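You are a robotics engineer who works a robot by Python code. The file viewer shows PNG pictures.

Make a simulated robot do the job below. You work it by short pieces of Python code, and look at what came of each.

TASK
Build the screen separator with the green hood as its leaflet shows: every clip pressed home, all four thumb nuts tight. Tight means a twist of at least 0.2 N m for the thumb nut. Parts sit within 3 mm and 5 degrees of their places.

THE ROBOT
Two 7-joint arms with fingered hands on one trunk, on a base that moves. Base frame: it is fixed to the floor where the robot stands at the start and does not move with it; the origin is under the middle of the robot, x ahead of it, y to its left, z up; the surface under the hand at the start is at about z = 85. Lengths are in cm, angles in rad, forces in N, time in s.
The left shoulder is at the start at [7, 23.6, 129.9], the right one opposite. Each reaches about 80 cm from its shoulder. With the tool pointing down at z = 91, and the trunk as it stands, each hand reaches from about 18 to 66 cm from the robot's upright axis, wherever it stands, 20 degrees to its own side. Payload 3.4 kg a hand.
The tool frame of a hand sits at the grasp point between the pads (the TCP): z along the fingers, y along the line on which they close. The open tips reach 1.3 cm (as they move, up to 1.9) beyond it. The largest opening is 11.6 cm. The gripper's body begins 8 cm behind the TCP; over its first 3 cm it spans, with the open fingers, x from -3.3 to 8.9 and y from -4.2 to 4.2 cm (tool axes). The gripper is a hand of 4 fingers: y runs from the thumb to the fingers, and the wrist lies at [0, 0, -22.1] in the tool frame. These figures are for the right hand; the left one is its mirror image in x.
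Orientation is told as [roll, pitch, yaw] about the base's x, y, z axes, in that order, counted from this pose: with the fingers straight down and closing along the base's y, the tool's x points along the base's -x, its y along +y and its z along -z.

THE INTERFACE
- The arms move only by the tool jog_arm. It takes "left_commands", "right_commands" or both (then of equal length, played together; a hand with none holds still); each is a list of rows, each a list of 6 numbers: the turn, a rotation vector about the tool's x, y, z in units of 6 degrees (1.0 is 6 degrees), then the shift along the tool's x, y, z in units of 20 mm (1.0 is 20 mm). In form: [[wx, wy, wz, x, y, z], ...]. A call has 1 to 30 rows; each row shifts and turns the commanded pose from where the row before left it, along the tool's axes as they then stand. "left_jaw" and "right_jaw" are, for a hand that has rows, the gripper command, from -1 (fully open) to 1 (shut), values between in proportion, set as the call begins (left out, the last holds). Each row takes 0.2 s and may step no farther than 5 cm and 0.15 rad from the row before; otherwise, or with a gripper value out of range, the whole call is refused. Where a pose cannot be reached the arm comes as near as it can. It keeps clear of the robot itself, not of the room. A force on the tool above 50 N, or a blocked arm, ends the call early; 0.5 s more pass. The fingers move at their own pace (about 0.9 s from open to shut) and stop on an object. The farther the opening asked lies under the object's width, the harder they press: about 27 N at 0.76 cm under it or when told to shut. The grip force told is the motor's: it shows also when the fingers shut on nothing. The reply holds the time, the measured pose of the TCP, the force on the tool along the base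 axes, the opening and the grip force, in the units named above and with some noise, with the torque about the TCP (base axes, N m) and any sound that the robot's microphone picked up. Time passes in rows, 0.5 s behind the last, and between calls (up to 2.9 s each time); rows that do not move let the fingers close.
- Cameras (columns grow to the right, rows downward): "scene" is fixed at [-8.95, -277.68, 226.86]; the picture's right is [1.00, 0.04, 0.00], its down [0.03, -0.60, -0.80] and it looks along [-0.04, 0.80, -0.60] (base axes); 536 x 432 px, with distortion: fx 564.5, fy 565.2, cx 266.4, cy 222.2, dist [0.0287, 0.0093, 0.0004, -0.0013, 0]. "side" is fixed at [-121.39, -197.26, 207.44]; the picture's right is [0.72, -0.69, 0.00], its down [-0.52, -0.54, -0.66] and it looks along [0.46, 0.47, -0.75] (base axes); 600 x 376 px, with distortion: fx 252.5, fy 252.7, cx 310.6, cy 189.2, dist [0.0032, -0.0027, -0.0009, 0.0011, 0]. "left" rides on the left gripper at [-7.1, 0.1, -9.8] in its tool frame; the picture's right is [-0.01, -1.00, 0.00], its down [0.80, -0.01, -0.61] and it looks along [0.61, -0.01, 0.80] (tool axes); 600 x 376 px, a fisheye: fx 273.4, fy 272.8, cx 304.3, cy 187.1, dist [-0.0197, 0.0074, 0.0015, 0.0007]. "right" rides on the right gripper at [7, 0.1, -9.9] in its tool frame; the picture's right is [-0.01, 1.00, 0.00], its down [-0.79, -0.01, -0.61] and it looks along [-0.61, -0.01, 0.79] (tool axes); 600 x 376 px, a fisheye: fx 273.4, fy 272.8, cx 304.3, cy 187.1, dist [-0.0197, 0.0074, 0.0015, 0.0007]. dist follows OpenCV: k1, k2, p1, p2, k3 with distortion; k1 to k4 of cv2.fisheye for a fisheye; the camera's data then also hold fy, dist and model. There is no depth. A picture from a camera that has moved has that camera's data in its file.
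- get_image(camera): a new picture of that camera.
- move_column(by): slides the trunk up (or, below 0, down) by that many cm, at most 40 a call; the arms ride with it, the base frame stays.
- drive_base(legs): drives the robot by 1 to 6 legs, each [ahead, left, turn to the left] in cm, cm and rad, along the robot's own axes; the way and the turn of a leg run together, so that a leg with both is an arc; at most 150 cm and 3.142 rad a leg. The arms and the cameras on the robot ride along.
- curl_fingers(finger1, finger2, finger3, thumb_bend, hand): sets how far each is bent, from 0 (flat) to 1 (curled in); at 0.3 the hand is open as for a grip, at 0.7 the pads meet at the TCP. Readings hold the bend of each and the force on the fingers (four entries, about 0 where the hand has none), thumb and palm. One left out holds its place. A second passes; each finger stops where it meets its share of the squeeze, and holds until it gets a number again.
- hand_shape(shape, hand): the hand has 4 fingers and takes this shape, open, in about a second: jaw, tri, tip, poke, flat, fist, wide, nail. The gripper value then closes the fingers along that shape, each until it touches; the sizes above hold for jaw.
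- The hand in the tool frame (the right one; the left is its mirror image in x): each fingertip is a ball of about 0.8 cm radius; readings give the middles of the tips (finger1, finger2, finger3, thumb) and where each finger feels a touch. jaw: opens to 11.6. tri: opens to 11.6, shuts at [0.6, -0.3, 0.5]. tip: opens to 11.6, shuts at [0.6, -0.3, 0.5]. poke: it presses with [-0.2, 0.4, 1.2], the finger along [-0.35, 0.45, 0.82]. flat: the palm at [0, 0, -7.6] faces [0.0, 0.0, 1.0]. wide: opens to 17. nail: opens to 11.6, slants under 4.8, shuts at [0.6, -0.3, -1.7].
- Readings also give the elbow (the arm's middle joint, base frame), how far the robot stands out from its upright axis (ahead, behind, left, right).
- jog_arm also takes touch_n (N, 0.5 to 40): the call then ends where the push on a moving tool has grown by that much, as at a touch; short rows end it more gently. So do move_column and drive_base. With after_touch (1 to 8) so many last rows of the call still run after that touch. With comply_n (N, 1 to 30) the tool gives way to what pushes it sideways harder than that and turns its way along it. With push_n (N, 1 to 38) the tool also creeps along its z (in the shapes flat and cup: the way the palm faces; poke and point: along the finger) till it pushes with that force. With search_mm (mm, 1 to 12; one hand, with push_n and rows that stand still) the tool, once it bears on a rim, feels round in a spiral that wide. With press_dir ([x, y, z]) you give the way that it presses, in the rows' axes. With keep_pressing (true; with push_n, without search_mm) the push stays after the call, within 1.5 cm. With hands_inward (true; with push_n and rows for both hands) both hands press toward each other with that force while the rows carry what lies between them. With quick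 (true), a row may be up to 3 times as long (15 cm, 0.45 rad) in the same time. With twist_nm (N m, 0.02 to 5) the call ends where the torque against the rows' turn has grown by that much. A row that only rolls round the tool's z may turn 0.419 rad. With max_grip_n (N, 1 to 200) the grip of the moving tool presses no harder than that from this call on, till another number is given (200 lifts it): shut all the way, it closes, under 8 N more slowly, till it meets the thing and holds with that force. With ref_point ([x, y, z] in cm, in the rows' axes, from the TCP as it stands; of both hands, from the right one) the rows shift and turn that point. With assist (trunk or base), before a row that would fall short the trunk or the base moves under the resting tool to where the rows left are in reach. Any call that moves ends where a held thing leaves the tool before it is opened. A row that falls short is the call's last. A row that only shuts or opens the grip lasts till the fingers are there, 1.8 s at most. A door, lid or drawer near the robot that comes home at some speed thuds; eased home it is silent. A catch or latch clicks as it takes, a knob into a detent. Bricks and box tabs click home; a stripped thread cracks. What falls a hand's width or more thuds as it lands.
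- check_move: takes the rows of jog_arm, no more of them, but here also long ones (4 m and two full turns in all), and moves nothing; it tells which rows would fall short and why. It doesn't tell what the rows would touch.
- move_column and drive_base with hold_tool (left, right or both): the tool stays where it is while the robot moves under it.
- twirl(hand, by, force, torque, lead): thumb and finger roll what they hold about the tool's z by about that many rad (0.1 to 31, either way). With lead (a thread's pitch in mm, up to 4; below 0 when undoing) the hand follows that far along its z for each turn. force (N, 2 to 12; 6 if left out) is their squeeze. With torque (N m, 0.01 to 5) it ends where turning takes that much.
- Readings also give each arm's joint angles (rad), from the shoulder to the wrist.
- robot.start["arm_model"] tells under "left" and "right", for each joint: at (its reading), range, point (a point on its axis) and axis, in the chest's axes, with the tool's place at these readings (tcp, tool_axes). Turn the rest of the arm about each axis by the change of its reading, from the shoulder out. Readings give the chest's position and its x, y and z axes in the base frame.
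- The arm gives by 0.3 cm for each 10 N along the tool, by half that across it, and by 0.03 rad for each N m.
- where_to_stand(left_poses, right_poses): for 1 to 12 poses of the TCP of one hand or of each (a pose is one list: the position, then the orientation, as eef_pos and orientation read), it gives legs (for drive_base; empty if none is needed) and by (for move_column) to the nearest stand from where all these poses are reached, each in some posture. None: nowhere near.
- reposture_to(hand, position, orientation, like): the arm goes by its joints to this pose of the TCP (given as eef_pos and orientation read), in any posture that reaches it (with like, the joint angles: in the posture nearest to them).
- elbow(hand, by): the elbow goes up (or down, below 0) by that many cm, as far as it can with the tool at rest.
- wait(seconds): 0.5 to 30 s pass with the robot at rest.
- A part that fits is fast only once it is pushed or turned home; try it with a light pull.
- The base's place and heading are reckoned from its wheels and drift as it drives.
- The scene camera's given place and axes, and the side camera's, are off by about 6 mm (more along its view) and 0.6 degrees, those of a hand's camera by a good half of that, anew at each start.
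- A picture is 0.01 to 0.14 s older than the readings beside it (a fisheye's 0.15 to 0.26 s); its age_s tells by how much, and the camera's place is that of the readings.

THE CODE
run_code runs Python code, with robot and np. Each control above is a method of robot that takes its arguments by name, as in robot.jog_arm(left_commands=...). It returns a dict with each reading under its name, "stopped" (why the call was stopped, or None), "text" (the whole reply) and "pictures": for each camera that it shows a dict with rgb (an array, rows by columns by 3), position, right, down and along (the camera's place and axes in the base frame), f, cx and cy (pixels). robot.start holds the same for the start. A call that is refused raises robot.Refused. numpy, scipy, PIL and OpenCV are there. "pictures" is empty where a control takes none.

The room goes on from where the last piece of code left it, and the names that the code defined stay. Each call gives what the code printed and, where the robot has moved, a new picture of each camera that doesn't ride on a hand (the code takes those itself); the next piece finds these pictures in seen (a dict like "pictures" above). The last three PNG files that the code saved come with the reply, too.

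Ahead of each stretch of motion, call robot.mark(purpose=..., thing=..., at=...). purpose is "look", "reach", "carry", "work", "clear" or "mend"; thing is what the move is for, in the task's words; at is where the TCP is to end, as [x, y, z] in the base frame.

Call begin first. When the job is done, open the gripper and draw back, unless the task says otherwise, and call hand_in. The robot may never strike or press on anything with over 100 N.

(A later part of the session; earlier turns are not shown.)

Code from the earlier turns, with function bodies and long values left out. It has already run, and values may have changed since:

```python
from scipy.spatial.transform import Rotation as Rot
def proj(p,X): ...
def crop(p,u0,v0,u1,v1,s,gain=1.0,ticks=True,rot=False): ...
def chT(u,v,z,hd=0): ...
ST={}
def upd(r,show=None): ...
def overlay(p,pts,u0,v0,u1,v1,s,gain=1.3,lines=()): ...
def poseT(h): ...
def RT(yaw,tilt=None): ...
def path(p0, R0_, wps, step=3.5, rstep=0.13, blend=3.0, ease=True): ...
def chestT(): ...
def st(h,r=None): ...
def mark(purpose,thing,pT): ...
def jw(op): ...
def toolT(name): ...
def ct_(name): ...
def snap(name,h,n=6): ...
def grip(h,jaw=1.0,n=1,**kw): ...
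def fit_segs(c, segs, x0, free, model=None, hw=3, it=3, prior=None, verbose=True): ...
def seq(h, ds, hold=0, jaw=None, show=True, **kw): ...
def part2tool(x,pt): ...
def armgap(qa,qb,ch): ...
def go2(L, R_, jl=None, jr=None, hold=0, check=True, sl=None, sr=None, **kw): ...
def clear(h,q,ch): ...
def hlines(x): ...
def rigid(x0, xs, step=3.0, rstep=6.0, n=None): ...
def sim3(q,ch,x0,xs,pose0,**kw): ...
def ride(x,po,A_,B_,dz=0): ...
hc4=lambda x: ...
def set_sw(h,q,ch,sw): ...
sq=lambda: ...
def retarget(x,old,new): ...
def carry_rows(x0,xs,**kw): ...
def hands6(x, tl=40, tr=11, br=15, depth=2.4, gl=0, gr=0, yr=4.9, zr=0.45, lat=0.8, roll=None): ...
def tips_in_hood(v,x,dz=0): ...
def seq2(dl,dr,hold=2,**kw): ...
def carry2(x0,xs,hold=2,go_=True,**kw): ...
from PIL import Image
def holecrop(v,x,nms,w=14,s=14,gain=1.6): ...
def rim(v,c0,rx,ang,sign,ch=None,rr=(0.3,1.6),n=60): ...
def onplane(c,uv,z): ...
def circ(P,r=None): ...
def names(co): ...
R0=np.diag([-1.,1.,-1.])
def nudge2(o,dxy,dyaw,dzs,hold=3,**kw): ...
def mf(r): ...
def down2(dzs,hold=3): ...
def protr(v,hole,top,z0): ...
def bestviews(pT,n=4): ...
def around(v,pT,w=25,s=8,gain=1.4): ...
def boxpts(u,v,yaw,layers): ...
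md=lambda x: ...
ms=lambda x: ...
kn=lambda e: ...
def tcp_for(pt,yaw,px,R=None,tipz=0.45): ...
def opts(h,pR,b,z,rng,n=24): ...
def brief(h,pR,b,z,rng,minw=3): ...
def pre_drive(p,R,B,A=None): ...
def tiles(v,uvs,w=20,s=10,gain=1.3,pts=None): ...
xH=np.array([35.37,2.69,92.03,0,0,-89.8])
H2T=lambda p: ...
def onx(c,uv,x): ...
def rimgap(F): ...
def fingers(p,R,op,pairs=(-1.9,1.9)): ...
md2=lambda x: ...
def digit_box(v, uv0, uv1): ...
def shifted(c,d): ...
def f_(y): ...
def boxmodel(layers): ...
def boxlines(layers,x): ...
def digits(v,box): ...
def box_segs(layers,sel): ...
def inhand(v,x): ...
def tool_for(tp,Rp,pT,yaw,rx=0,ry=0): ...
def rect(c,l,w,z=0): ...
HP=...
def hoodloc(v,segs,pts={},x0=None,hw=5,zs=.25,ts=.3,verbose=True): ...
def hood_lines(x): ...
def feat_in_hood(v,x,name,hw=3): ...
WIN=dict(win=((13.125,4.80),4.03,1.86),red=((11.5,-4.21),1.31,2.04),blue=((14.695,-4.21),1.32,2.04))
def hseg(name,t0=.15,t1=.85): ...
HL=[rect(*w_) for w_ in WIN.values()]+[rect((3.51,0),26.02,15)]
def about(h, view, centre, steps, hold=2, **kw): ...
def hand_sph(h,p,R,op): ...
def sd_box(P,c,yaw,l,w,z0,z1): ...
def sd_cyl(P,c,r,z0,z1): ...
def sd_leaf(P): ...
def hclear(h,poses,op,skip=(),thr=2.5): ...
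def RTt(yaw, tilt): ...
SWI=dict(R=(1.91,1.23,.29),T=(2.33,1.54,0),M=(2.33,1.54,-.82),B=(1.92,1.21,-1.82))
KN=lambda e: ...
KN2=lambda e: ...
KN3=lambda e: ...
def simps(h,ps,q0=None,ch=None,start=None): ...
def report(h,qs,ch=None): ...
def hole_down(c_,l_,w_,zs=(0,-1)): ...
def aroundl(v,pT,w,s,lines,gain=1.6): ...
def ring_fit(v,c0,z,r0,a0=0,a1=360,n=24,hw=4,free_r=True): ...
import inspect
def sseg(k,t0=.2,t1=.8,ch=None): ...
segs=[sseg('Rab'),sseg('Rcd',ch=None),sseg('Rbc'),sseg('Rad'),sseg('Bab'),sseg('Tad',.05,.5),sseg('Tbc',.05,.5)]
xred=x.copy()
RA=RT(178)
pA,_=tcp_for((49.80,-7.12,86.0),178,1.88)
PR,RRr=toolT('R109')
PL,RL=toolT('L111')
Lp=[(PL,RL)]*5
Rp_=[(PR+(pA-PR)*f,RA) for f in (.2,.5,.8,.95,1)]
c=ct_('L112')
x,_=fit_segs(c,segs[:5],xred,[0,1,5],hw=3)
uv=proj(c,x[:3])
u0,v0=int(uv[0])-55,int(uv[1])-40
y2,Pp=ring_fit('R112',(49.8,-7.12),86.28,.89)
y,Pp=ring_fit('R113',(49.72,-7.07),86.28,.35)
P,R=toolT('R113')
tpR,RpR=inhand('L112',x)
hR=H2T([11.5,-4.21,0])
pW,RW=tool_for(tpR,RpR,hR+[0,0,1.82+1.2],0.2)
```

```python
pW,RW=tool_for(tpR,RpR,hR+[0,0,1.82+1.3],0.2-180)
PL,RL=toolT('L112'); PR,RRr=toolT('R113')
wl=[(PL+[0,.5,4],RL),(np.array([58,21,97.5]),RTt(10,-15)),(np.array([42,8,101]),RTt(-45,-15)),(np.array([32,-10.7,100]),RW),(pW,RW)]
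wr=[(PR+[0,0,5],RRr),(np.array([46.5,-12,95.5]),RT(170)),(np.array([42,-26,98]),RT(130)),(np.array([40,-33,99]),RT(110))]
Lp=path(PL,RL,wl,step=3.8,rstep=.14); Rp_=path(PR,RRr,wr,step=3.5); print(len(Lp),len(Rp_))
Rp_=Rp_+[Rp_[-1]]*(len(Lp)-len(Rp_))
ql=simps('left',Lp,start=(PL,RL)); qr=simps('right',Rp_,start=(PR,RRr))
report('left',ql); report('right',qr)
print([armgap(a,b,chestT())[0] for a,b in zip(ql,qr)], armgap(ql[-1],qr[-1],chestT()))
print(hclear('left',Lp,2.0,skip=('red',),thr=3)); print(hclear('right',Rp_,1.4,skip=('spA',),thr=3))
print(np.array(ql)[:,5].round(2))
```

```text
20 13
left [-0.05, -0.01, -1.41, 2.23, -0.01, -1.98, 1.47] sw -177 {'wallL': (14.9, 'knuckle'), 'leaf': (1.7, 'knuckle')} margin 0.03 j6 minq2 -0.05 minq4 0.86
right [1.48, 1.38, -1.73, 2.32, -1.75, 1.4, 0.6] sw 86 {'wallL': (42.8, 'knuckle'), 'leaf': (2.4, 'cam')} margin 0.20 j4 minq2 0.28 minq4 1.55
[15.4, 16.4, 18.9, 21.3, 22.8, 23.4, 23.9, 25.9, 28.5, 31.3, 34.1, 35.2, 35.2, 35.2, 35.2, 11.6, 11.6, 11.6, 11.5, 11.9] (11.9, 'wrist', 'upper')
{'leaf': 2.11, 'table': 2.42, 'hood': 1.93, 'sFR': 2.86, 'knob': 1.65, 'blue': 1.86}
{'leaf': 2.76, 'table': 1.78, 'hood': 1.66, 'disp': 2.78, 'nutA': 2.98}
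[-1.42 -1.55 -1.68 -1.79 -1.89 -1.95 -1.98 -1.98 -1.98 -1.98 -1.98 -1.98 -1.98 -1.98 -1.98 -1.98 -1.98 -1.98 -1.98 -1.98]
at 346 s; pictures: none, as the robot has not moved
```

```python
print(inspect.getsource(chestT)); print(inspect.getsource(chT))
qL=np.array(ST['left_joint angles']); qR=np.array(ST['right_joint angles'])
ch0=chestT(); print(ch0)
def chup(dz): return (ch0[0]+np.array([0,0,dz]),)+tuple(ch0[1:])
for dz in (0,3,6,9,12): print(dz,clear('left',qL,chup(dz))['leaf'],clear('right',qR,chup(dz))['leaf'],clear('right',qR,chup(dz))['stud'])
```

```text
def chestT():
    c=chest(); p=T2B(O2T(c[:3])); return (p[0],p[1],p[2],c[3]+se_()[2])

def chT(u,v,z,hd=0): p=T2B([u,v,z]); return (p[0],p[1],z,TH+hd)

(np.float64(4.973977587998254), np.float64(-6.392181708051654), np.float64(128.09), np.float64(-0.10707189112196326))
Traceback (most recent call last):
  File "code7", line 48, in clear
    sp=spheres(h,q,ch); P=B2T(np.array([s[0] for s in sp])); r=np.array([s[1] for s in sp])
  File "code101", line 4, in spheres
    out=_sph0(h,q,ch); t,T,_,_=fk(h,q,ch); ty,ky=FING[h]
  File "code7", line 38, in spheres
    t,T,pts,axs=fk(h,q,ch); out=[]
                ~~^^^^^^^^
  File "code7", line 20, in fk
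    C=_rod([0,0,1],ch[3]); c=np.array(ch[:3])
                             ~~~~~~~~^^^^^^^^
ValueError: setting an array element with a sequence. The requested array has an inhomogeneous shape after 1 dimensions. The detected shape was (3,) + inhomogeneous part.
at 346 s; pictures: none, as the robot has not moved
```

```python
def chup(dz): c=chestT(); return (c[0],c[1],c[2]+dz,c[3])
for dz in (0,3,6,9,12): print(dz,clear('left',qL,chup(dz))['leaf'],clear('right',qR,chup(dz))['leaf'],clear('right',qR,chup(dz))['stud'])
for dz in (9,11):
    PL2=PL+[0,0,dz]; PR2=PR+[0,0,dz]
    wl=[(np.array([58,21,98.5]),RTt(10,-15)),(np.array([42,8,100.5]),RTt(-45,-15)),(np.array([32,-10.7,99.5]),RW),(pW,RW)]
    wr=[(np.array([46,-14,97.5]),RT(165)),(np.array([42,-26,98]),RT(130)),(np.array([40,-33,99]),RT(110))]
    Lp=path(PL2,RL,wl,step=3.8,rstep=.14); Rp_=path(PR2,RRr,wr,step=3.5); print(len(Lp),len(Rp_))
    Rp_=Rp_+[Rp_[-1]]*(len(Lp)-len(Rp_))
    ql=simps('left',Lp,start=(PL2,RL),ch=chup(dz)); qr=simps('right',Rp_,start=(PR2,RRr),ch=chup(dz))
    report('left',ql,chup(dz)); report('right',qr,chup(dz))
    print([armgap(a,b,chup(dz))[0] for a,b in zip(ql,qr)], armgap(ql[-1],qr[-1],chup(dz)))
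    print(hclear('left',Lp,2.0,skip=('red',),thr=3)); print(hclear('right',Rp_,1.4,skip=('spA',),thr=3))
    print(np.array(ql)[:,5].round(2))
```

```text
0 (2.0, 'hand') (1.5, 'cam') (3.5, 'hand')
3 (2.2, 'hand') (3.0, 'cam') (4.4, 'hand')
6 (2.4, 'hand') (4.6, 'cam') (5.5, 'tip')
9 (2.5, 'knuckle') (6.1, 'cam') (5.5, 'tip')
12 (1.7, 'knuckle') (7.6, 'cam') (6.0, 'tip')
18 11
left [-0.11, 0.06, -0.86, 2.04, 0.12, -1.72, 0.9] sw -177 {'wallL': (15.0, 'knuckle'), 'leaf': (1.1, 'knuckle')} margin 0.16 j6 minq2 -0.05 minq4 0.99
right [1.3, 1.28, -1.85, 2.18, -1.96, 1.19, 0.64] sw 82 {'wallL': (44.3, 'knuckle'), 'leaf': (6.7, 'cam')} margin 0.33 j4 minq2 0.33 minq4 1.58
[17.2, 21.1, 23.4, 24.4, 24.7, 25.4, 26.0, 26.8, 28.2, 29.9, 29.3, 25.5, 21.8, 18.3, 15.2, 12.8, 11.8, 11.9] (11.9, 'cam', 'hand')
{'leaf': 2.15, 'hood': 1.93, 'sFR': 2.51, 'knob': 1.65, 'blue': 1.86}
{}
[-1.44 -1.55 -1.63 -1.69 -1.73 -1.76 -1.78 -1.81 -1.82 -1.84 -1.85 -1.85 -1.85 -1.85 -1.85 -1.84 -1.78 -1.72]
18 11
left [-0.13, 0.06, -0.84, 1.99, 0.11, -1.65, 0.88] sw -176 {'wallL': (15.0, 'knuckle'), 'leaf': (1.2, 'knuckle')} margin 0.23 j6 minq2 -0.05 minq4 0.98
right [1.26, 1.25, -1.86, 2.14, -2.0, 1.15, 0.65] sw 81 {'wallL': (44.4, 'knuckle'), 'leaf': (7.5, 'cam')} margin 0.38 j4 minq2 0.32 minq4 1.57
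[17.2, 21.2, 23.6, 24.5, 24.7, 25.4, 26.0, 26.8, 28.2, 29.9, 29.3, 25.5, 21.7, 18.3, 15.2, 12.8, 11.8, 11.9] (11.9, 'cam', 'hand')
{'leaf': 2.13, 'hood': 1.93, 'sFR': 2.5, 'knob': 1.65, 'blue': 1.86}
{}
[-1.43 -1.52 -1.59 -1.63 -1.66 -1.69 -1.72 -1.74 -1.75 -1.77 -1.78 -1.78 -1.78 -1.78 -1.78 -1.78 -1.71 -1.65]
at 346 s; pictures: none, as the robot has not moved
```

```python
mark('carry','red switch',pW)
r=upd(robot.move_column(by=11)); st('left'); st('right',r); print(r['stopped'])
wl=[(np.array([59,22.5,98.7]),RTt(12,-15)),(np.array([42,8,100.5]),RTt(-45,-15)),(np.array([32,-10.7,99.5]),RW),(pW,RW)]
wr=[(np.array([46,-14,98]),RT(165)),(np.array([42,-25,98.5]),RT(130)),(np.array([39,-32,99]),RT(110))]
if ST['left_force on the fingers'][1]>8 if 'left_force on the fingers' in ST else True:
    Lp=path(*poseT('left'),wl,step=3.8,rstep=.14); Rp_=path(*poseT('right'),wr,step=3.0); print(len(Lp),len(Rp_))
    Rp_=Rp_+[Rp_[-1]]*(len(Lp)-len(Rp_))
    r=go2(Lp,Rp_,hold=2)
    snap('L114','left'); snap('R114','right')
    Image.fromarray(ct_('L114')['rgb']).resize((1200,752)).save('a.png')
    Image.fromarray(ct_('R114')['rgb']).resize((1200,752)).save('b.png')
```

```text
left t 347.9 T [69.76 20.09 98.34] rpyT [  0.29 -14.9   28.07] F [-1.33 -0.67  0.7 ] M [-0.02 -0.03  0.03] open 1.39 gf 14.1 ff [0.0, 14.1, 14.0, 0.0, 0.0, 0.0]
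    q [ 0.81 -0.05  0.08  0.8  -0.21 -1.36  2.05] sw -174 elbT [ 33.98  16.69 121.76] {'leaf': (2.0, 'knuckle'), 'wallL': (16.0, 'knuckle'), 'wallB': (12.9, 'cam'), 'stud': (20.8, 'elbow')} chestT [  5.63  -5.78 138.97] hd 0.2
right t 347.9 T [47.97 -6.92 97.45] rpyT [  0.11   0.17 177.95] F [-1.3  -0.06  0.6 ] M [0.02 0.04 0.  ] open 1.36 gf 27.1 ff [24.3, 0.0, 0.1, 0.0, 24.2, 0.0]
    q [ 1.28  0.27 -1.83  1.51 -1.85  1.23 -0.2 ] sw 88 elbT [ 37.93 -33.91 130.77] {'leaf': (7.1, 'cam'), 'wallL': (42.8, 'knuckle'), 'wallB': (30.8, 'cam'), 'stud': (5.7, 'tip')} chestT [  5.63  -5.78 138.97] hd 0.2
     ['left_touch: [-, [1.85, 1.25, 0.51], [1.91, -1.25, 0.49], -]', 'right_touch: [[1.93, 0.99, 0.31], -, -, [1.78, -0.68, 0.3]]', 'stops so far: 1']
None
18 11
left t 352.8 T [ 30.89 -10.52  95.8 ] rpyT [  0.4  -15.01 -88.76] F [-0.31  0.06 -0.5 ] M [0.02 0.01 0.  ] open 1.39 gf 14.0 ff [0.0, 13.7, 13.8, 0.1, 0.1, 0.1]
    q [-0.14  0.06 -0.84  1.99  0.1  -1.64  0.87] sw -175 elbT [ 10.34  17.22 111.18] {'leaf': (20.7, 'tip'), 'wallL': (19.2, 'upper'), 'wallB': (52.1, 'knuckle'), 'stud': (4.0, 'knuckle')} chestT [  5.43  -5.89 139.04] hd 0.2
right t 352.8 T [ 38.99 -32.12  99.01] rpyT [ -0.23   0.06 110.23] F [-0.26  0.47  0.3 ] M [-0.01 -0.    0.02] open 1.36 gf 26.8 ff [24.5, 0.0, 0.0, 0.1, 24.5, 0.1]
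    q [ 1.21  1.24 -1.83  2.17 -2.03  1.16  0.69] sw 82 elbT [ 23.1  -54.36 134.24] {'leaf': (15.2, 'tip'), 'wallL': (66.5, 'upper'), 'wallB': (43.8, 'knuckle'), 'stud': (23.1, 'tip')} chestT [  5.43  -5.89 139.04] hd 0.2
     ['left_mean force: [0.6, 0.1, -0.3]', 'left_touch: [-, [1.86, 1.26, 0.52], [1.95, -1.22, 0.49], -]', 'right_mean force: [-0.08, 0.18, 0.06]', 'right_touch: [[1.93, 0.93, 0.27], -, -, [1.83, -0.7, 0.22]]', "left joints allow a turn about the tool's z of: [5.76, -0.698]", "right joints allow a turn about the tool's z of: [2.269, -3.665]", 'stops so far: 1']
at 353 s; pictures: scene, side, a.png, b.png
```

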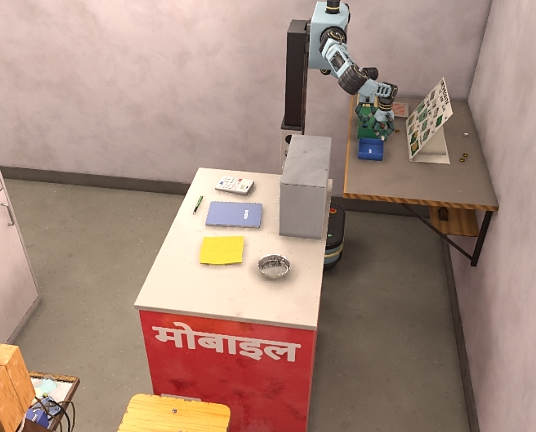

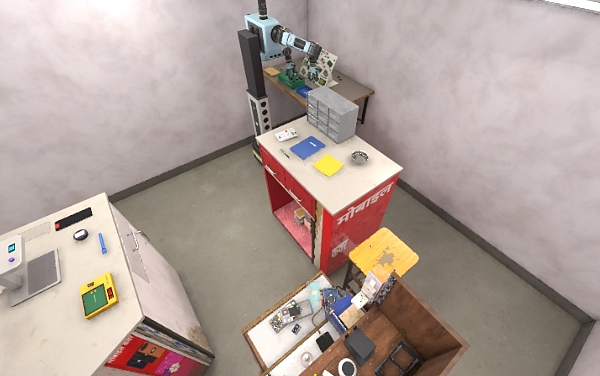

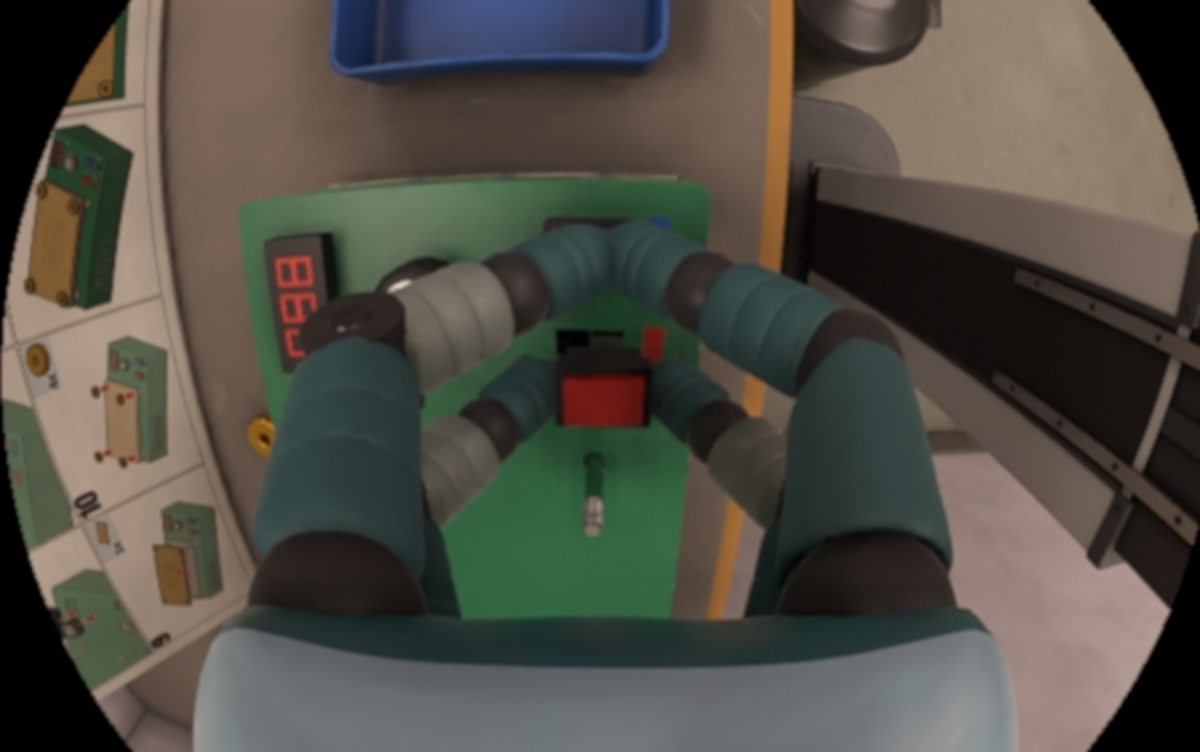

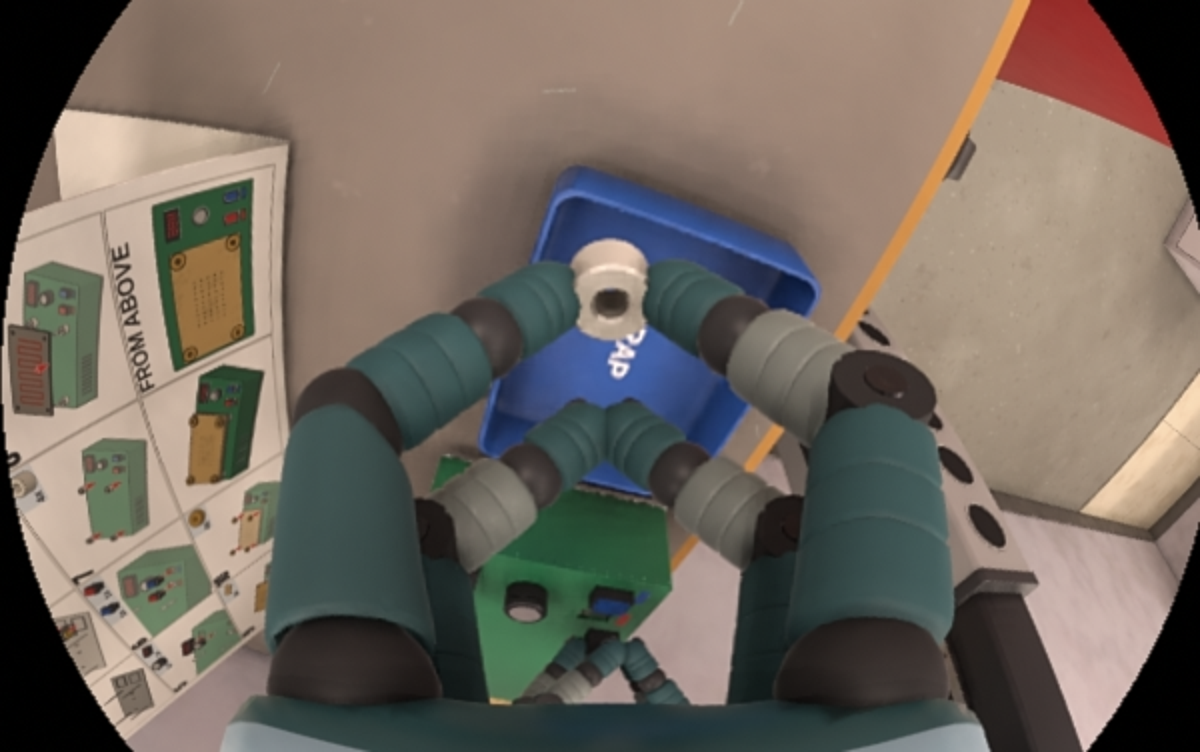

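```python
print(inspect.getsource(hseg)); print(HL.keys()); print(WIN); print(HP)
c=ct_('L114'); P,R=toolT('L114')
def part_from(v,tp,Rp):
    P,R=toolT(v); return np.r_[P+R@tp,Rot.from_matrix(R@Rp).as_euler('xyz',degrees=True)]
xs=part_from('L114',tpR,RpR); print(xs)
Image.fromarray(overlay(c,{},255,150,355,280,8,gain=1.8,lines=hood_lines(xH)+boxlines(SWI,xs))).save('a.png')
Image.fromarray(crop(c,255,150,355,280,8,2.2)).save('b.png')
```

```text
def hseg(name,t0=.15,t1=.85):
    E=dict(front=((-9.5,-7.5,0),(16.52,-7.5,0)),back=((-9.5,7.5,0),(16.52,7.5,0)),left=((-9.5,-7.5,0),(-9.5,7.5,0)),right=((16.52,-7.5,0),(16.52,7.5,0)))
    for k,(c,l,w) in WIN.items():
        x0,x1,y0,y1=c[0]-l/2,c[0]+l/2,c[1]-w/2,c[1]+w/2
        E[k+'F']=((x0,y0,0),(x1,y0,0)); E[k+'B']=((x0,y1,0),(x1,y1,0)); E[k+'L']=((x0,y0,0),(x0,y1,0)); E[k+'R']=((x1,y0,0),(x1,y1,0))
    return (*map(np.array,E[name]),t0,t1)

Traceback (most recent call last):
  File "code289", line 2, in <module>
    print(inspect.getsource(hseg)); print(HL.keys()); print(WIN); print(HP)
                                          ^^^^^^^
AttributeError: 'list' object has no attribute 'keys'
at 353 s; pictures: none, as the robot has not moved
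```

```python
print(WIN); print(HP)
c=ct_('L114'); P,R=toolT('L114')
def part_from(v,tp,Rp):
    P,R=toolT(v); return np.r_[P+R@tp,Rot.from_matrix(R@Rp).as_euler('xyz',degrees=True)]
xs=part_from('L114',tpR,RpR); print(xs)
Image.fromarray(overlay(c,{},255,150,355,280,8,gain=1.8,lines=hood_lines(xH)+boxlines(SWI,xs))).save('a.png')
Image.fromarray(crop(c,255,150,355,280,8,2.2)).save('b.png')
```

```text
{'win': ((13.125, 4.8), 4.03, 1.86), 'red': ((11.5, -4.21), 1.31, 2.04), 'blue': ((14.695, -4.21), 1.32, 2.04)}
{'sFRt': array([ 7.67, -4.43,  3.69]), 'sFLt': array([-7.69, -4.41,  3.69]), 'sBLt': array([-7.68,  4.36,  3.69]), 'sBRt': array([7.67, 4.37, 3.69]), 'oBR': array([7.69, 4.39, 0.  ]), 'oFR': array([ 7.69, -4.39,  0.  ]), 'oBL': array([-7.69,  4.39,  0.  ]), 'oFL': array([-7.69, -4.39,  0.  ]), 'shaft': array([13.12,  0.55,  0.82]), 'nutA': array([ 3.96, 13.28, -6.16]), 'spA': array([ 9.78, 14.24, -5.75]), 'spB': array([-10.45,  -0.93,  -5.75]), 'leafBR': array([33.03, 18.37, -6.41]), 'leafBL': array([-8.83, 18.26, -6.39]), 'spC': array([-34.96,   5.97,  -5.76]), 'winBL': array([11.11,  5.73,  0.  ]), 'winBR': array([15.14,  5.73,  0.  ]), 'winFR': array([15.14,  3.87,  0.  ]), 'winFL': array([11.11,  3.87,  0.  ]), 'redBL': array([10.85, -3.19,  0.  ]), 'redBR': array([12.15, -3.19,  0.  ]), 'redFR': array([12.15, -5.23,  0.  ]), 'redFL': array([10.85, -5.23,  0.  ]), 'blueBL': array([14.04, -3.19,  0.  ]), 'blueBR': array([15.36, -3.19,  0.  ]), 'blueFR': array([15.36, -5.23,  0.  ]), 'blueFL': array([14.04, -5.23,  0.  ])}
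[  30.9    -8.86   95.25    0.02    0.14 -179.81]
at 353 s; pictures: a.png, b.png
```

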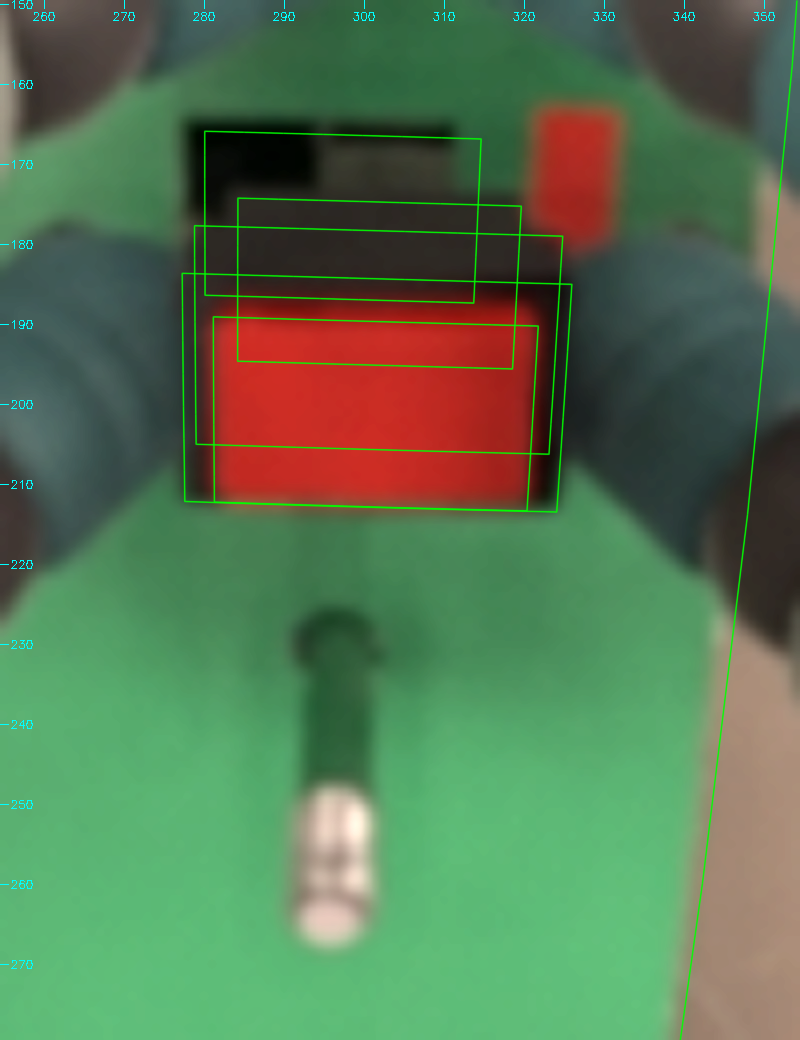

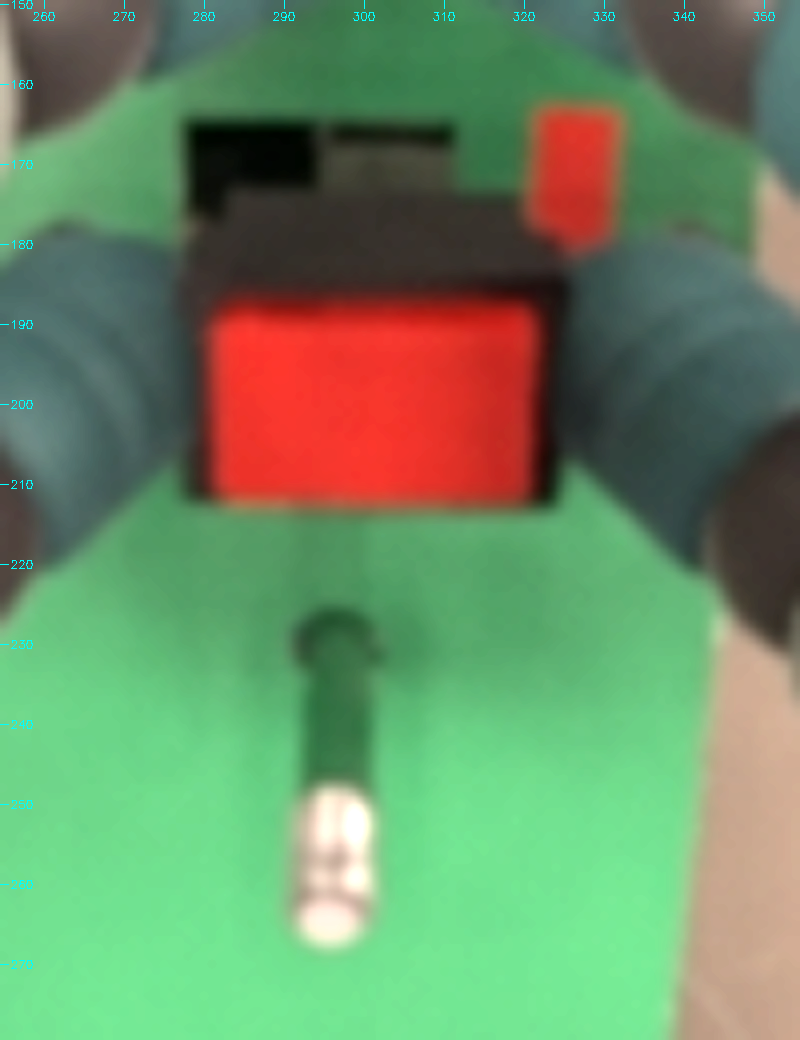

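```python
x0=xH+[.17,-.05,0,0,0,0]
xh=hoodloc('L114',[('redR',.1,.4),('redR',.6,.9),('redB',.55,.9),('redF',.65,.92),('front',.3,.55),('front',.92,.98),('right',.2,.8),('back',.85,.97)],pts={'sFRt':(295.6,265.0),'oFR':(296.5,229.8)},x0=x0,hw=3)
sg=[sseg('Rab'),sseg('Rcd'),sseg('Rbc'),sseg('Rad'),sseg('Bab',.8,.95)]
print([proj(c,boxmodel(SWI)(xs)[k]).round(1) for k in ('Ra','Rb','Rc','Rd','Ba','Bb')])
x1,_=fit_segs(c,sg,xs,[0,1,5],hw=2)
Image.fromarray(overlay(c,{},255,150,355,280,8,gain=1.8,lines=hood_lines(xh)+boxlines(SWI,x1))).save('a.png')
Image.fromarray(overlay(c,{},100,70,400,320,3,gain=1.5,lines=hood_lines(xh))).save('b.png')
```

```text
L114 hood [35.47, 2.61, 92.04, 0.29, -0.1, -89.45] d [0.1, -0.08, 0.01, 0.29, -0.1, 0.35] seg [-0.1, -0.1, 0.5, -0.3, 0.0, 0.2, 0.0, -0.2] pts [0.1, 0.3, 0.2, 0.1]
[array([281.2, 189.1]), array([321.8, 190.3]), array([320.4, 213.4]), array([281.3, 212.3]), array([284.2, 174.3]), array([319.7, 175.3])]
fit [30.908, -8.907, 95.253, 0.022, 0.141, -176.543] res [-0.48, -0.58, -0.22, 0.18, -0.05] sd [0.29, 0.19, 0.23, 0.15, 0.0]
at 353 s; pictures: a.png, b.png
```

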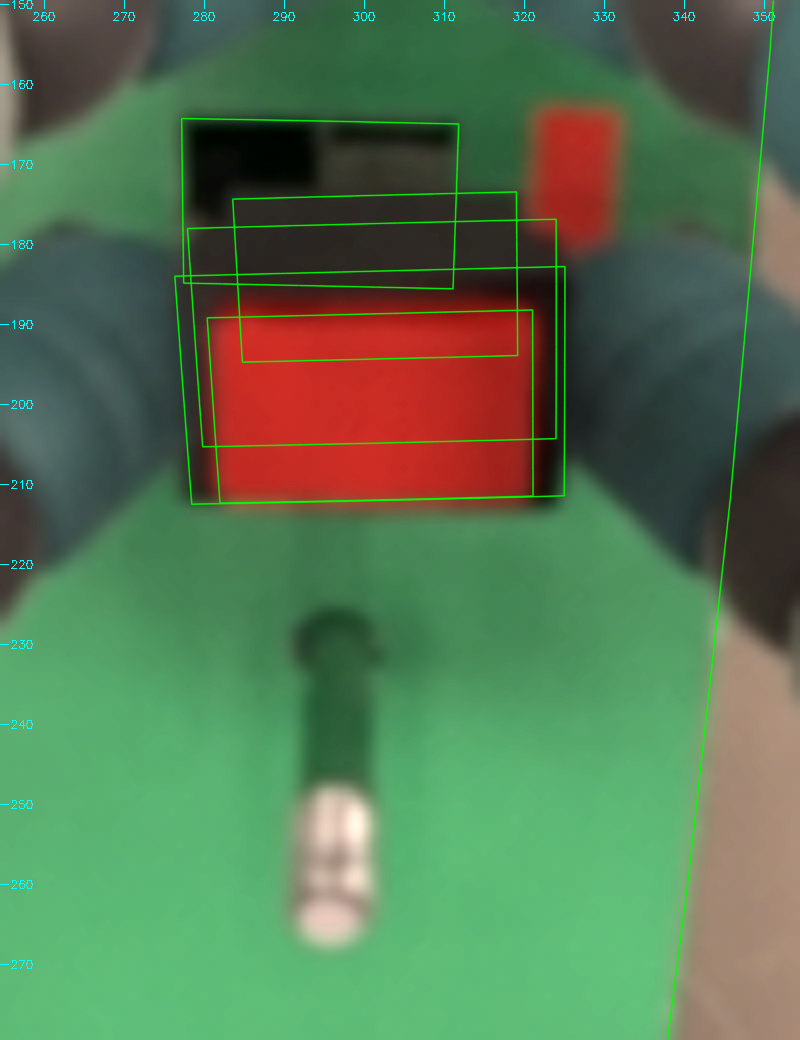

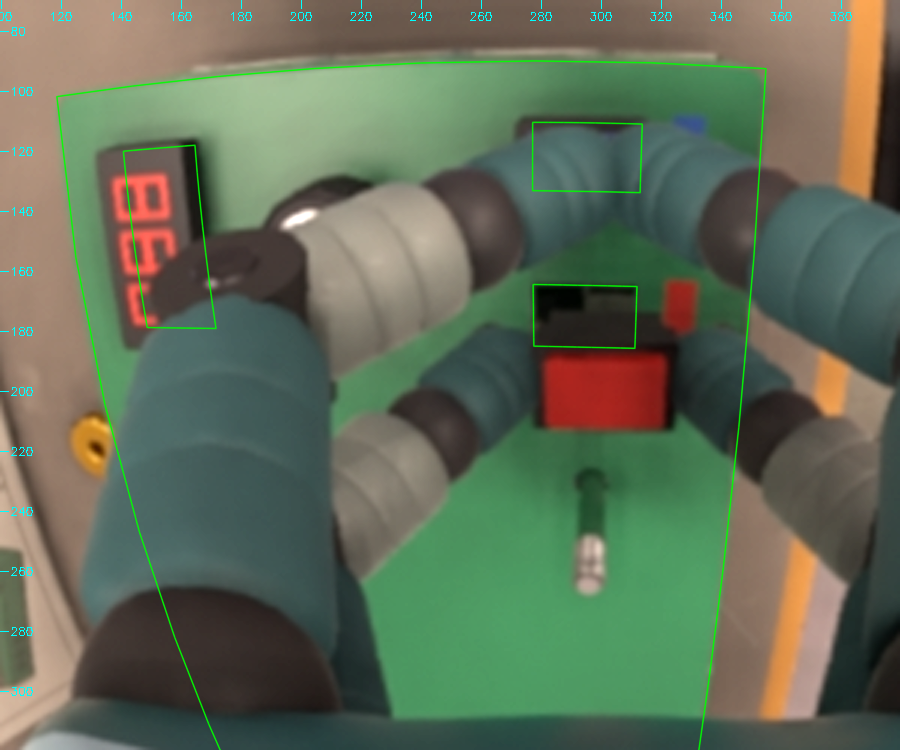

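```python
hole=part2tool(xh,[11.5,-4.21,0]); print(hole)
sw=np.array([30.905,-8.90,95.25])
d=hole+[0,0,1.82+0.25]-sw; print(d)
mark('carry','red switch',P+d-[0,0,1.2])
r=about('left','L114',sw,[((d[0]*.7,d[1]*.7,-.4),(0,0,-.15)),((d[0]*.3,d[1]*.3,-.5),(0,0,-.1)),((0,0,d[2]+.9),(0,0,0))],hold=2)
snap('L115','left'); c=ct_('L115')
tpR2=R.T@(sw-P); RpR2=R.T@Rot.from_euler('xyz',[0,0,-179.2],degrees=True).as_matrix()
xs=part_from('L115',tpR2,RpR2); print(xs)
Image.fromarray(overlay(c,{k:part2tool(xh,HP[k]) for k in ('sFRt','oFR')},255,150,355,290,7,gain=1.8,lines=hood_lines(xh)+boxlines(SWI,xs))).save('a.png')
Image.fromarray(crop(c,255,150,355,290,7,2.2)).save('b.png')
```

```text
[31.37 -8.93 92.04]
[ 0.46 -0.03 -1.14]
left t 353.8 T [ 31.49 -10.43  94.47] rpyT [  0.4  -15.01 -88.76] F [ 0.13 -1.09  1.  ] M [-0.02  0.02  0.03] open 1.39 gf 14.4 ff [0.1, 13.7, 13.7, 0.0, 0.1, 0.0]
    q [-0.14  0.06 -0.83  1.95  0.11 -1.61  0.86] sw -176 elbT [ 10.31  17.24 111.57] {'leaf': (19.7, 'knuckle'), 'wallL': (19.2, 'upper'), 'wallB': (51.6, 'knuckle'), 'stud': (3.0, 'knuckle')} chestT [  5.42  -5.9  139.04] hd 0.2
     ['left_mean force: [-0.28, 0.01, -0.39]', 'left_touch: [-, [1.89, 1.2, 0.5], [1.94, -1.24, 0.51], -]', 'right_mean force: [-0.19, -0.15, 0.22]', 'right_touch: [[1.84, 0.91, 0.36], -, -, [1.76, -0.72, 0.24]]', "left joints allow a turn about the tool's z of: [5.76, -0.698]", 'stops so far: 1']
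[  31.46   -8.82   93.97   -0.04    0.03 -179.21]
at 354 s; pictures: scene, side, a.png, b.png
```

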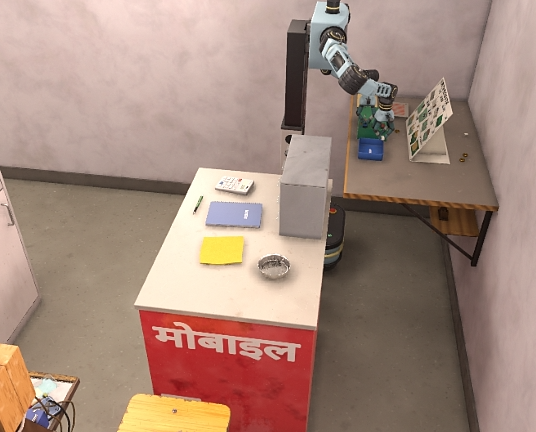

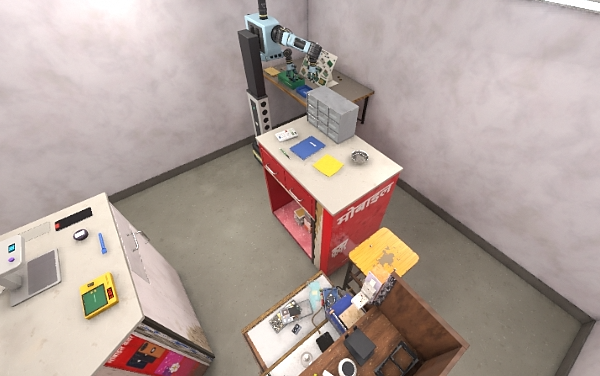

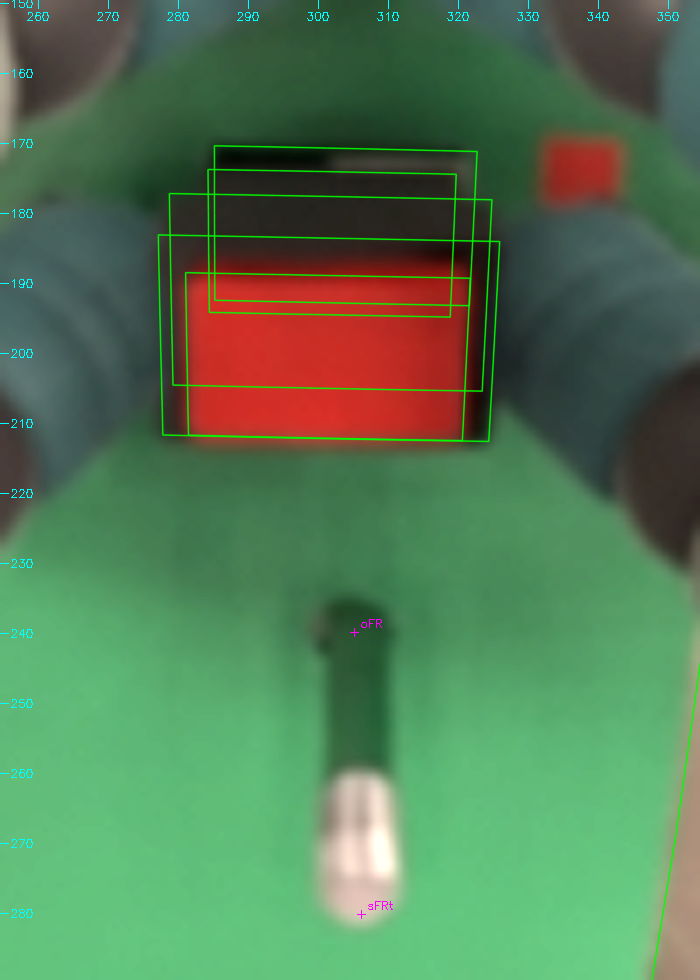

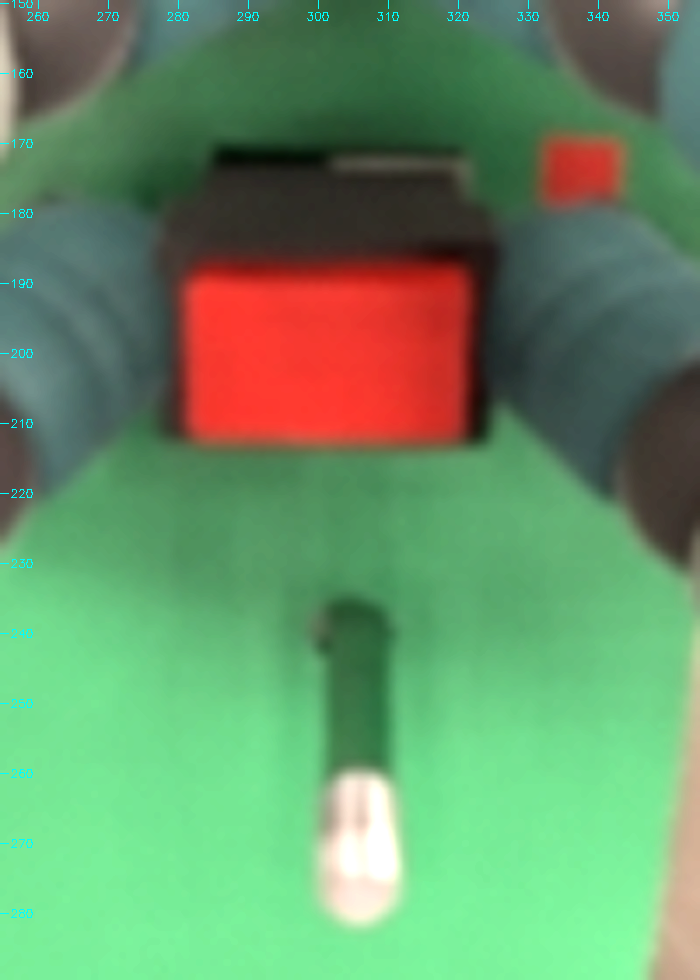

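```python
r=seq('left',[(-.09,-.10,0),(0,0,0),(0,0,-.15),(0,0,-.2),(0,0,-.25),(0,0,-.25),(0,0,-.25),(0,0,-.15)],hold=2,touch_n=3.5)
print(r['stopped'])
snap('L116','left'); c=ct_('L116')
xs=part_from('L116',tpR2,RpR2); print(xs)
Image.fromarray(overlay(c,{k:part2tool(xh,HP[k]) for k in ('sFRt','oFR')},255,150,355,290,7,gain=1.8,lines=hood_lines(xh)+boxlines(SWI,xs))).save('a.png')
Image.fromarray(crop(c,255,150,355,290,7,2.2)).save('b.png')
```

```text
left t 355.7 T [ 31.3  -10.63  93.98] rpyT [  0.4  -15.01 -88.76] F [ 0.31  0.74 -0.8 ] M [-0.03 -0.01  0.  ] open 1.39 gf 14.5 ff [0.0, 14.8, 14.7, 0.1, 0.0, 0.1]
    q [-0.14  0.06 -0.83  1.93  0.1  -1.59  0.86] sw -175 elbT [ 10.28  17.29 111.42] {'leaf': (19.4, 'knuckle'), 'wallL': (19.2, 'upper'), 'wallB': (51.6, 'knuckle'), 'stud': (2.8, 'knuckle')} chestT [  5.46  -5.89 139.03] hd 0.2
    STOPPED: stopped in row 7 (left hand): the force on the tool changed by as much as was asked; the commanded pose now lies on the row's line, as far along as the tool got
     ['left_touch: [-, [1.9, 1.25, 0.48], [1.86, -1.25, 0.59], -]', 'right_touch: [[1.91, 0.89, 0.24], -, -, [1.83, -0.78, 0.31]]', "left joints allow a turn about the tool's z of: [5.585, -0.698]", 'stops so far: 1', "stopped in row 7 (left hand): the force on the tool changed by as much as was asked; the commanded pose now lies on the row's line, as far along as the tool got"]
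stopped in row 7 (left hand): the force on the tool changed by as much as was asked; the commanded pose now lies on the row's line, as far along as the tool got
[  31.41   -8.95   93.5    -0.08    0.03 -179.24]
at 356 s; pictures: scene, side, a.png, b.png
```

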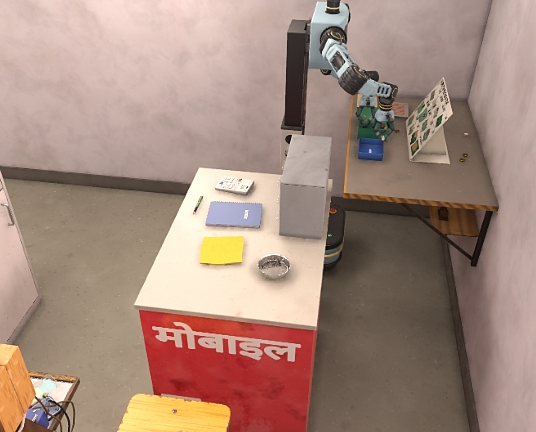

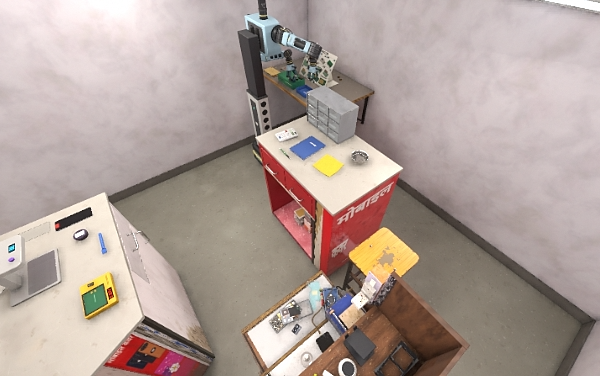

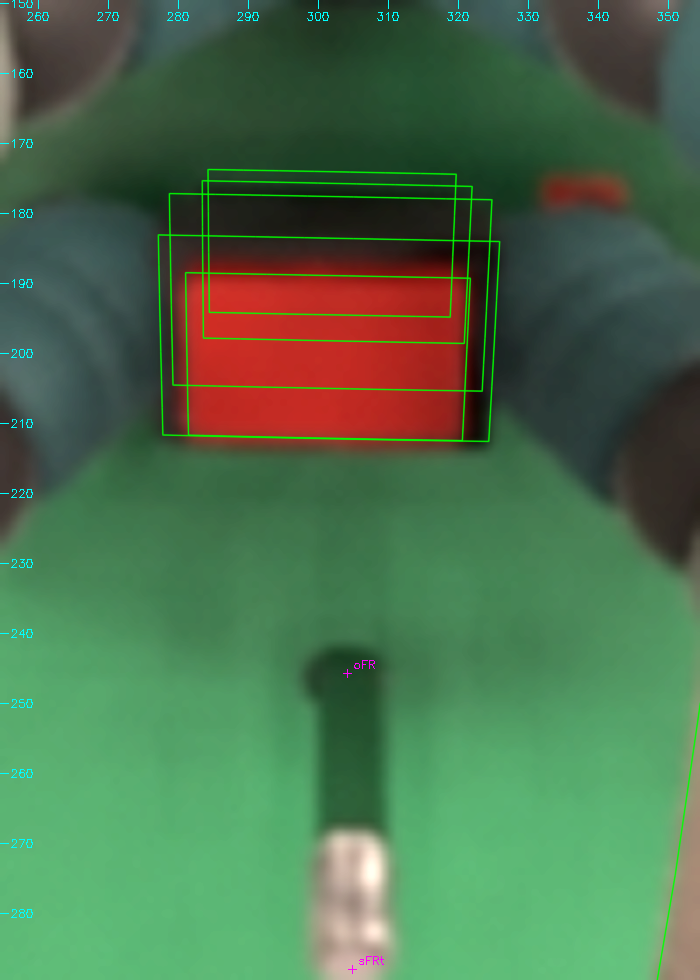

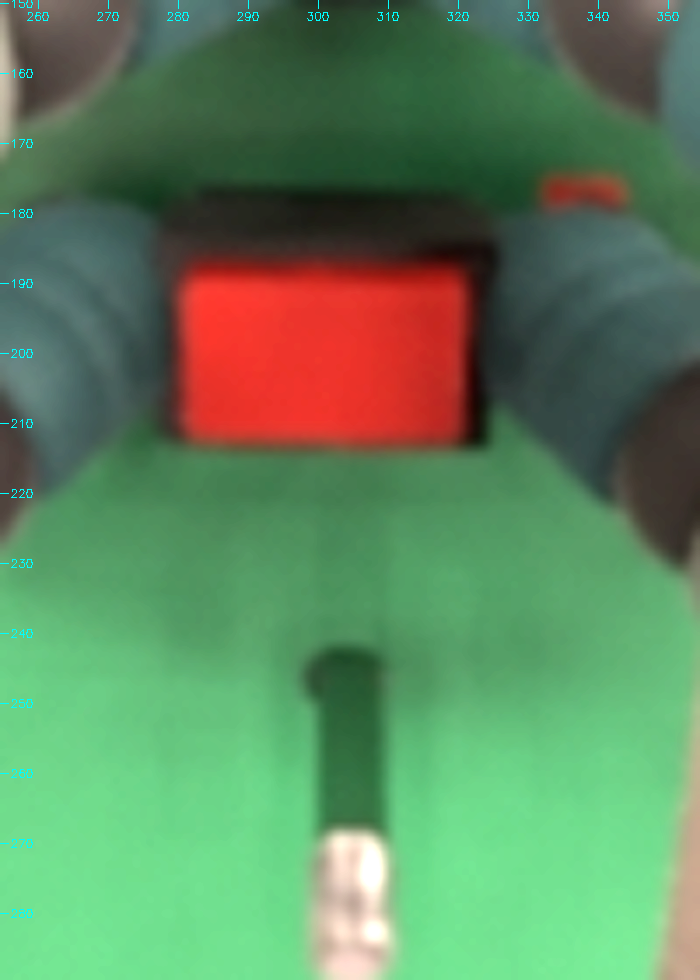

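```python
mark('work','red switch',poseT('left')[0]+[0,0,.6])
r=seq('left',[(0,0,0),(0,0,0),(0,0,0),(0,0,.5),(0,0,.7),(0,0,.45)],jaw=1-2*3.1/17)
r=grip('left',1.0,n=3,max_grip_n=14)
snap('L117','left'); c=ct_('L117')
xs=np.r_[part2tool(xh,[11.5,-4.21,1.25]),0,0,-179.5]
Image.fromarray(overlay(c,{k:part2tool(xh,HP[k]) for k in ('sFRt','oFR')},255,130,355,290,6,gain=1.8,lines=hood_lines(xh)+boxlines(SWI,xs))).save('a.png')
P,R=toolT('L117'); print(P, [(P+R@t).round(2).tolist() for t in np.array(ST['left_fingertips'])])
```

```text
left t 358.0 T [ 31.43 -10.72  95.94] rpyT [  0.52 -15.13 -88.76] F [ 0.23 -0.27  0.6 ] M [ 0.   -0.01 -0.02] open 3.15 gf 0.1 ff [0.0, 0.1, 0.0, 0.1, 0.1, 0.1]
    q [-0.13  0.05 -0.83  1.98  0.1  -1.64  0.86] sw -175 elbT [ 10.25  16.97 111.57] {'leaf': (20.3, 'tip'), 'wallL': (19.3, 'upper'), 'wallB': (51.7, 'knuckle'), 'stud': (3.9, 'knuckle')} chestT [  5.43  -5.91 139.04] hd 0.2
     ['right_touch: [[1.9, 0.81, 0.34], -, -, [1.83, -0.83, 0.29]]', "left joints allow a turn about the tool's z of: [5.76, -0.698]", 'stops so far: 1']
left t 359.8 T [ 31.44 -10.71  95.94] rpyT [  0.4  -15.01 -88.76] F [ 1.18  0.25 -0.9 ] M [0.02 0.   0.01] open 0.01 gf 13.9 ff [0.0, 12.2, 12.4, 0.0, 0.0, 0.0]
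    q [-0.13  0.05 -0.83  1.98  0.1  -1.65  0.86] sw -175 elbT [ 10.25  16.97 111.57] {'leaf': (20.3, 'tip'), 'wallL': (19.2, 'upper'), 'wallB': (51.7, 'knuckle'), 'stud': (3.8, 'knuckle')} chestT [  5.43  -5.89 139.04] hd 0.2
     ['left_mean force: [0.02, -0.06, 0.35]', 'left_touch: [-, [2.12, 0.9, 1.41], [2.06, -1.01, 1.43], -]', 'right_mean force: [-0.14, 0.05, 0.17]', 'right_touch: [[1.87, 0.74, 0.31], -, -, [1.74, -0.83, 0.23]]', "left joints allow a turn about the tool's z of: [5.76, -0.698]", 'stops so far: 1']
    tips [[-1.91, 0.69, 0.36], [1.92, 0.77, 0.48], [1.88, -0.89, 0.46], [-1.92, -0.26, 0.31]]
[ 31.38 -10.75  95.82] [[32.11, -12.67, 95.97], [32.11, -9.0, 94.86], [30.45, -9.07, 94.88], [31.16, -12.69, 96.01]]
at 360 s; pictures: scene, side, a.png
```

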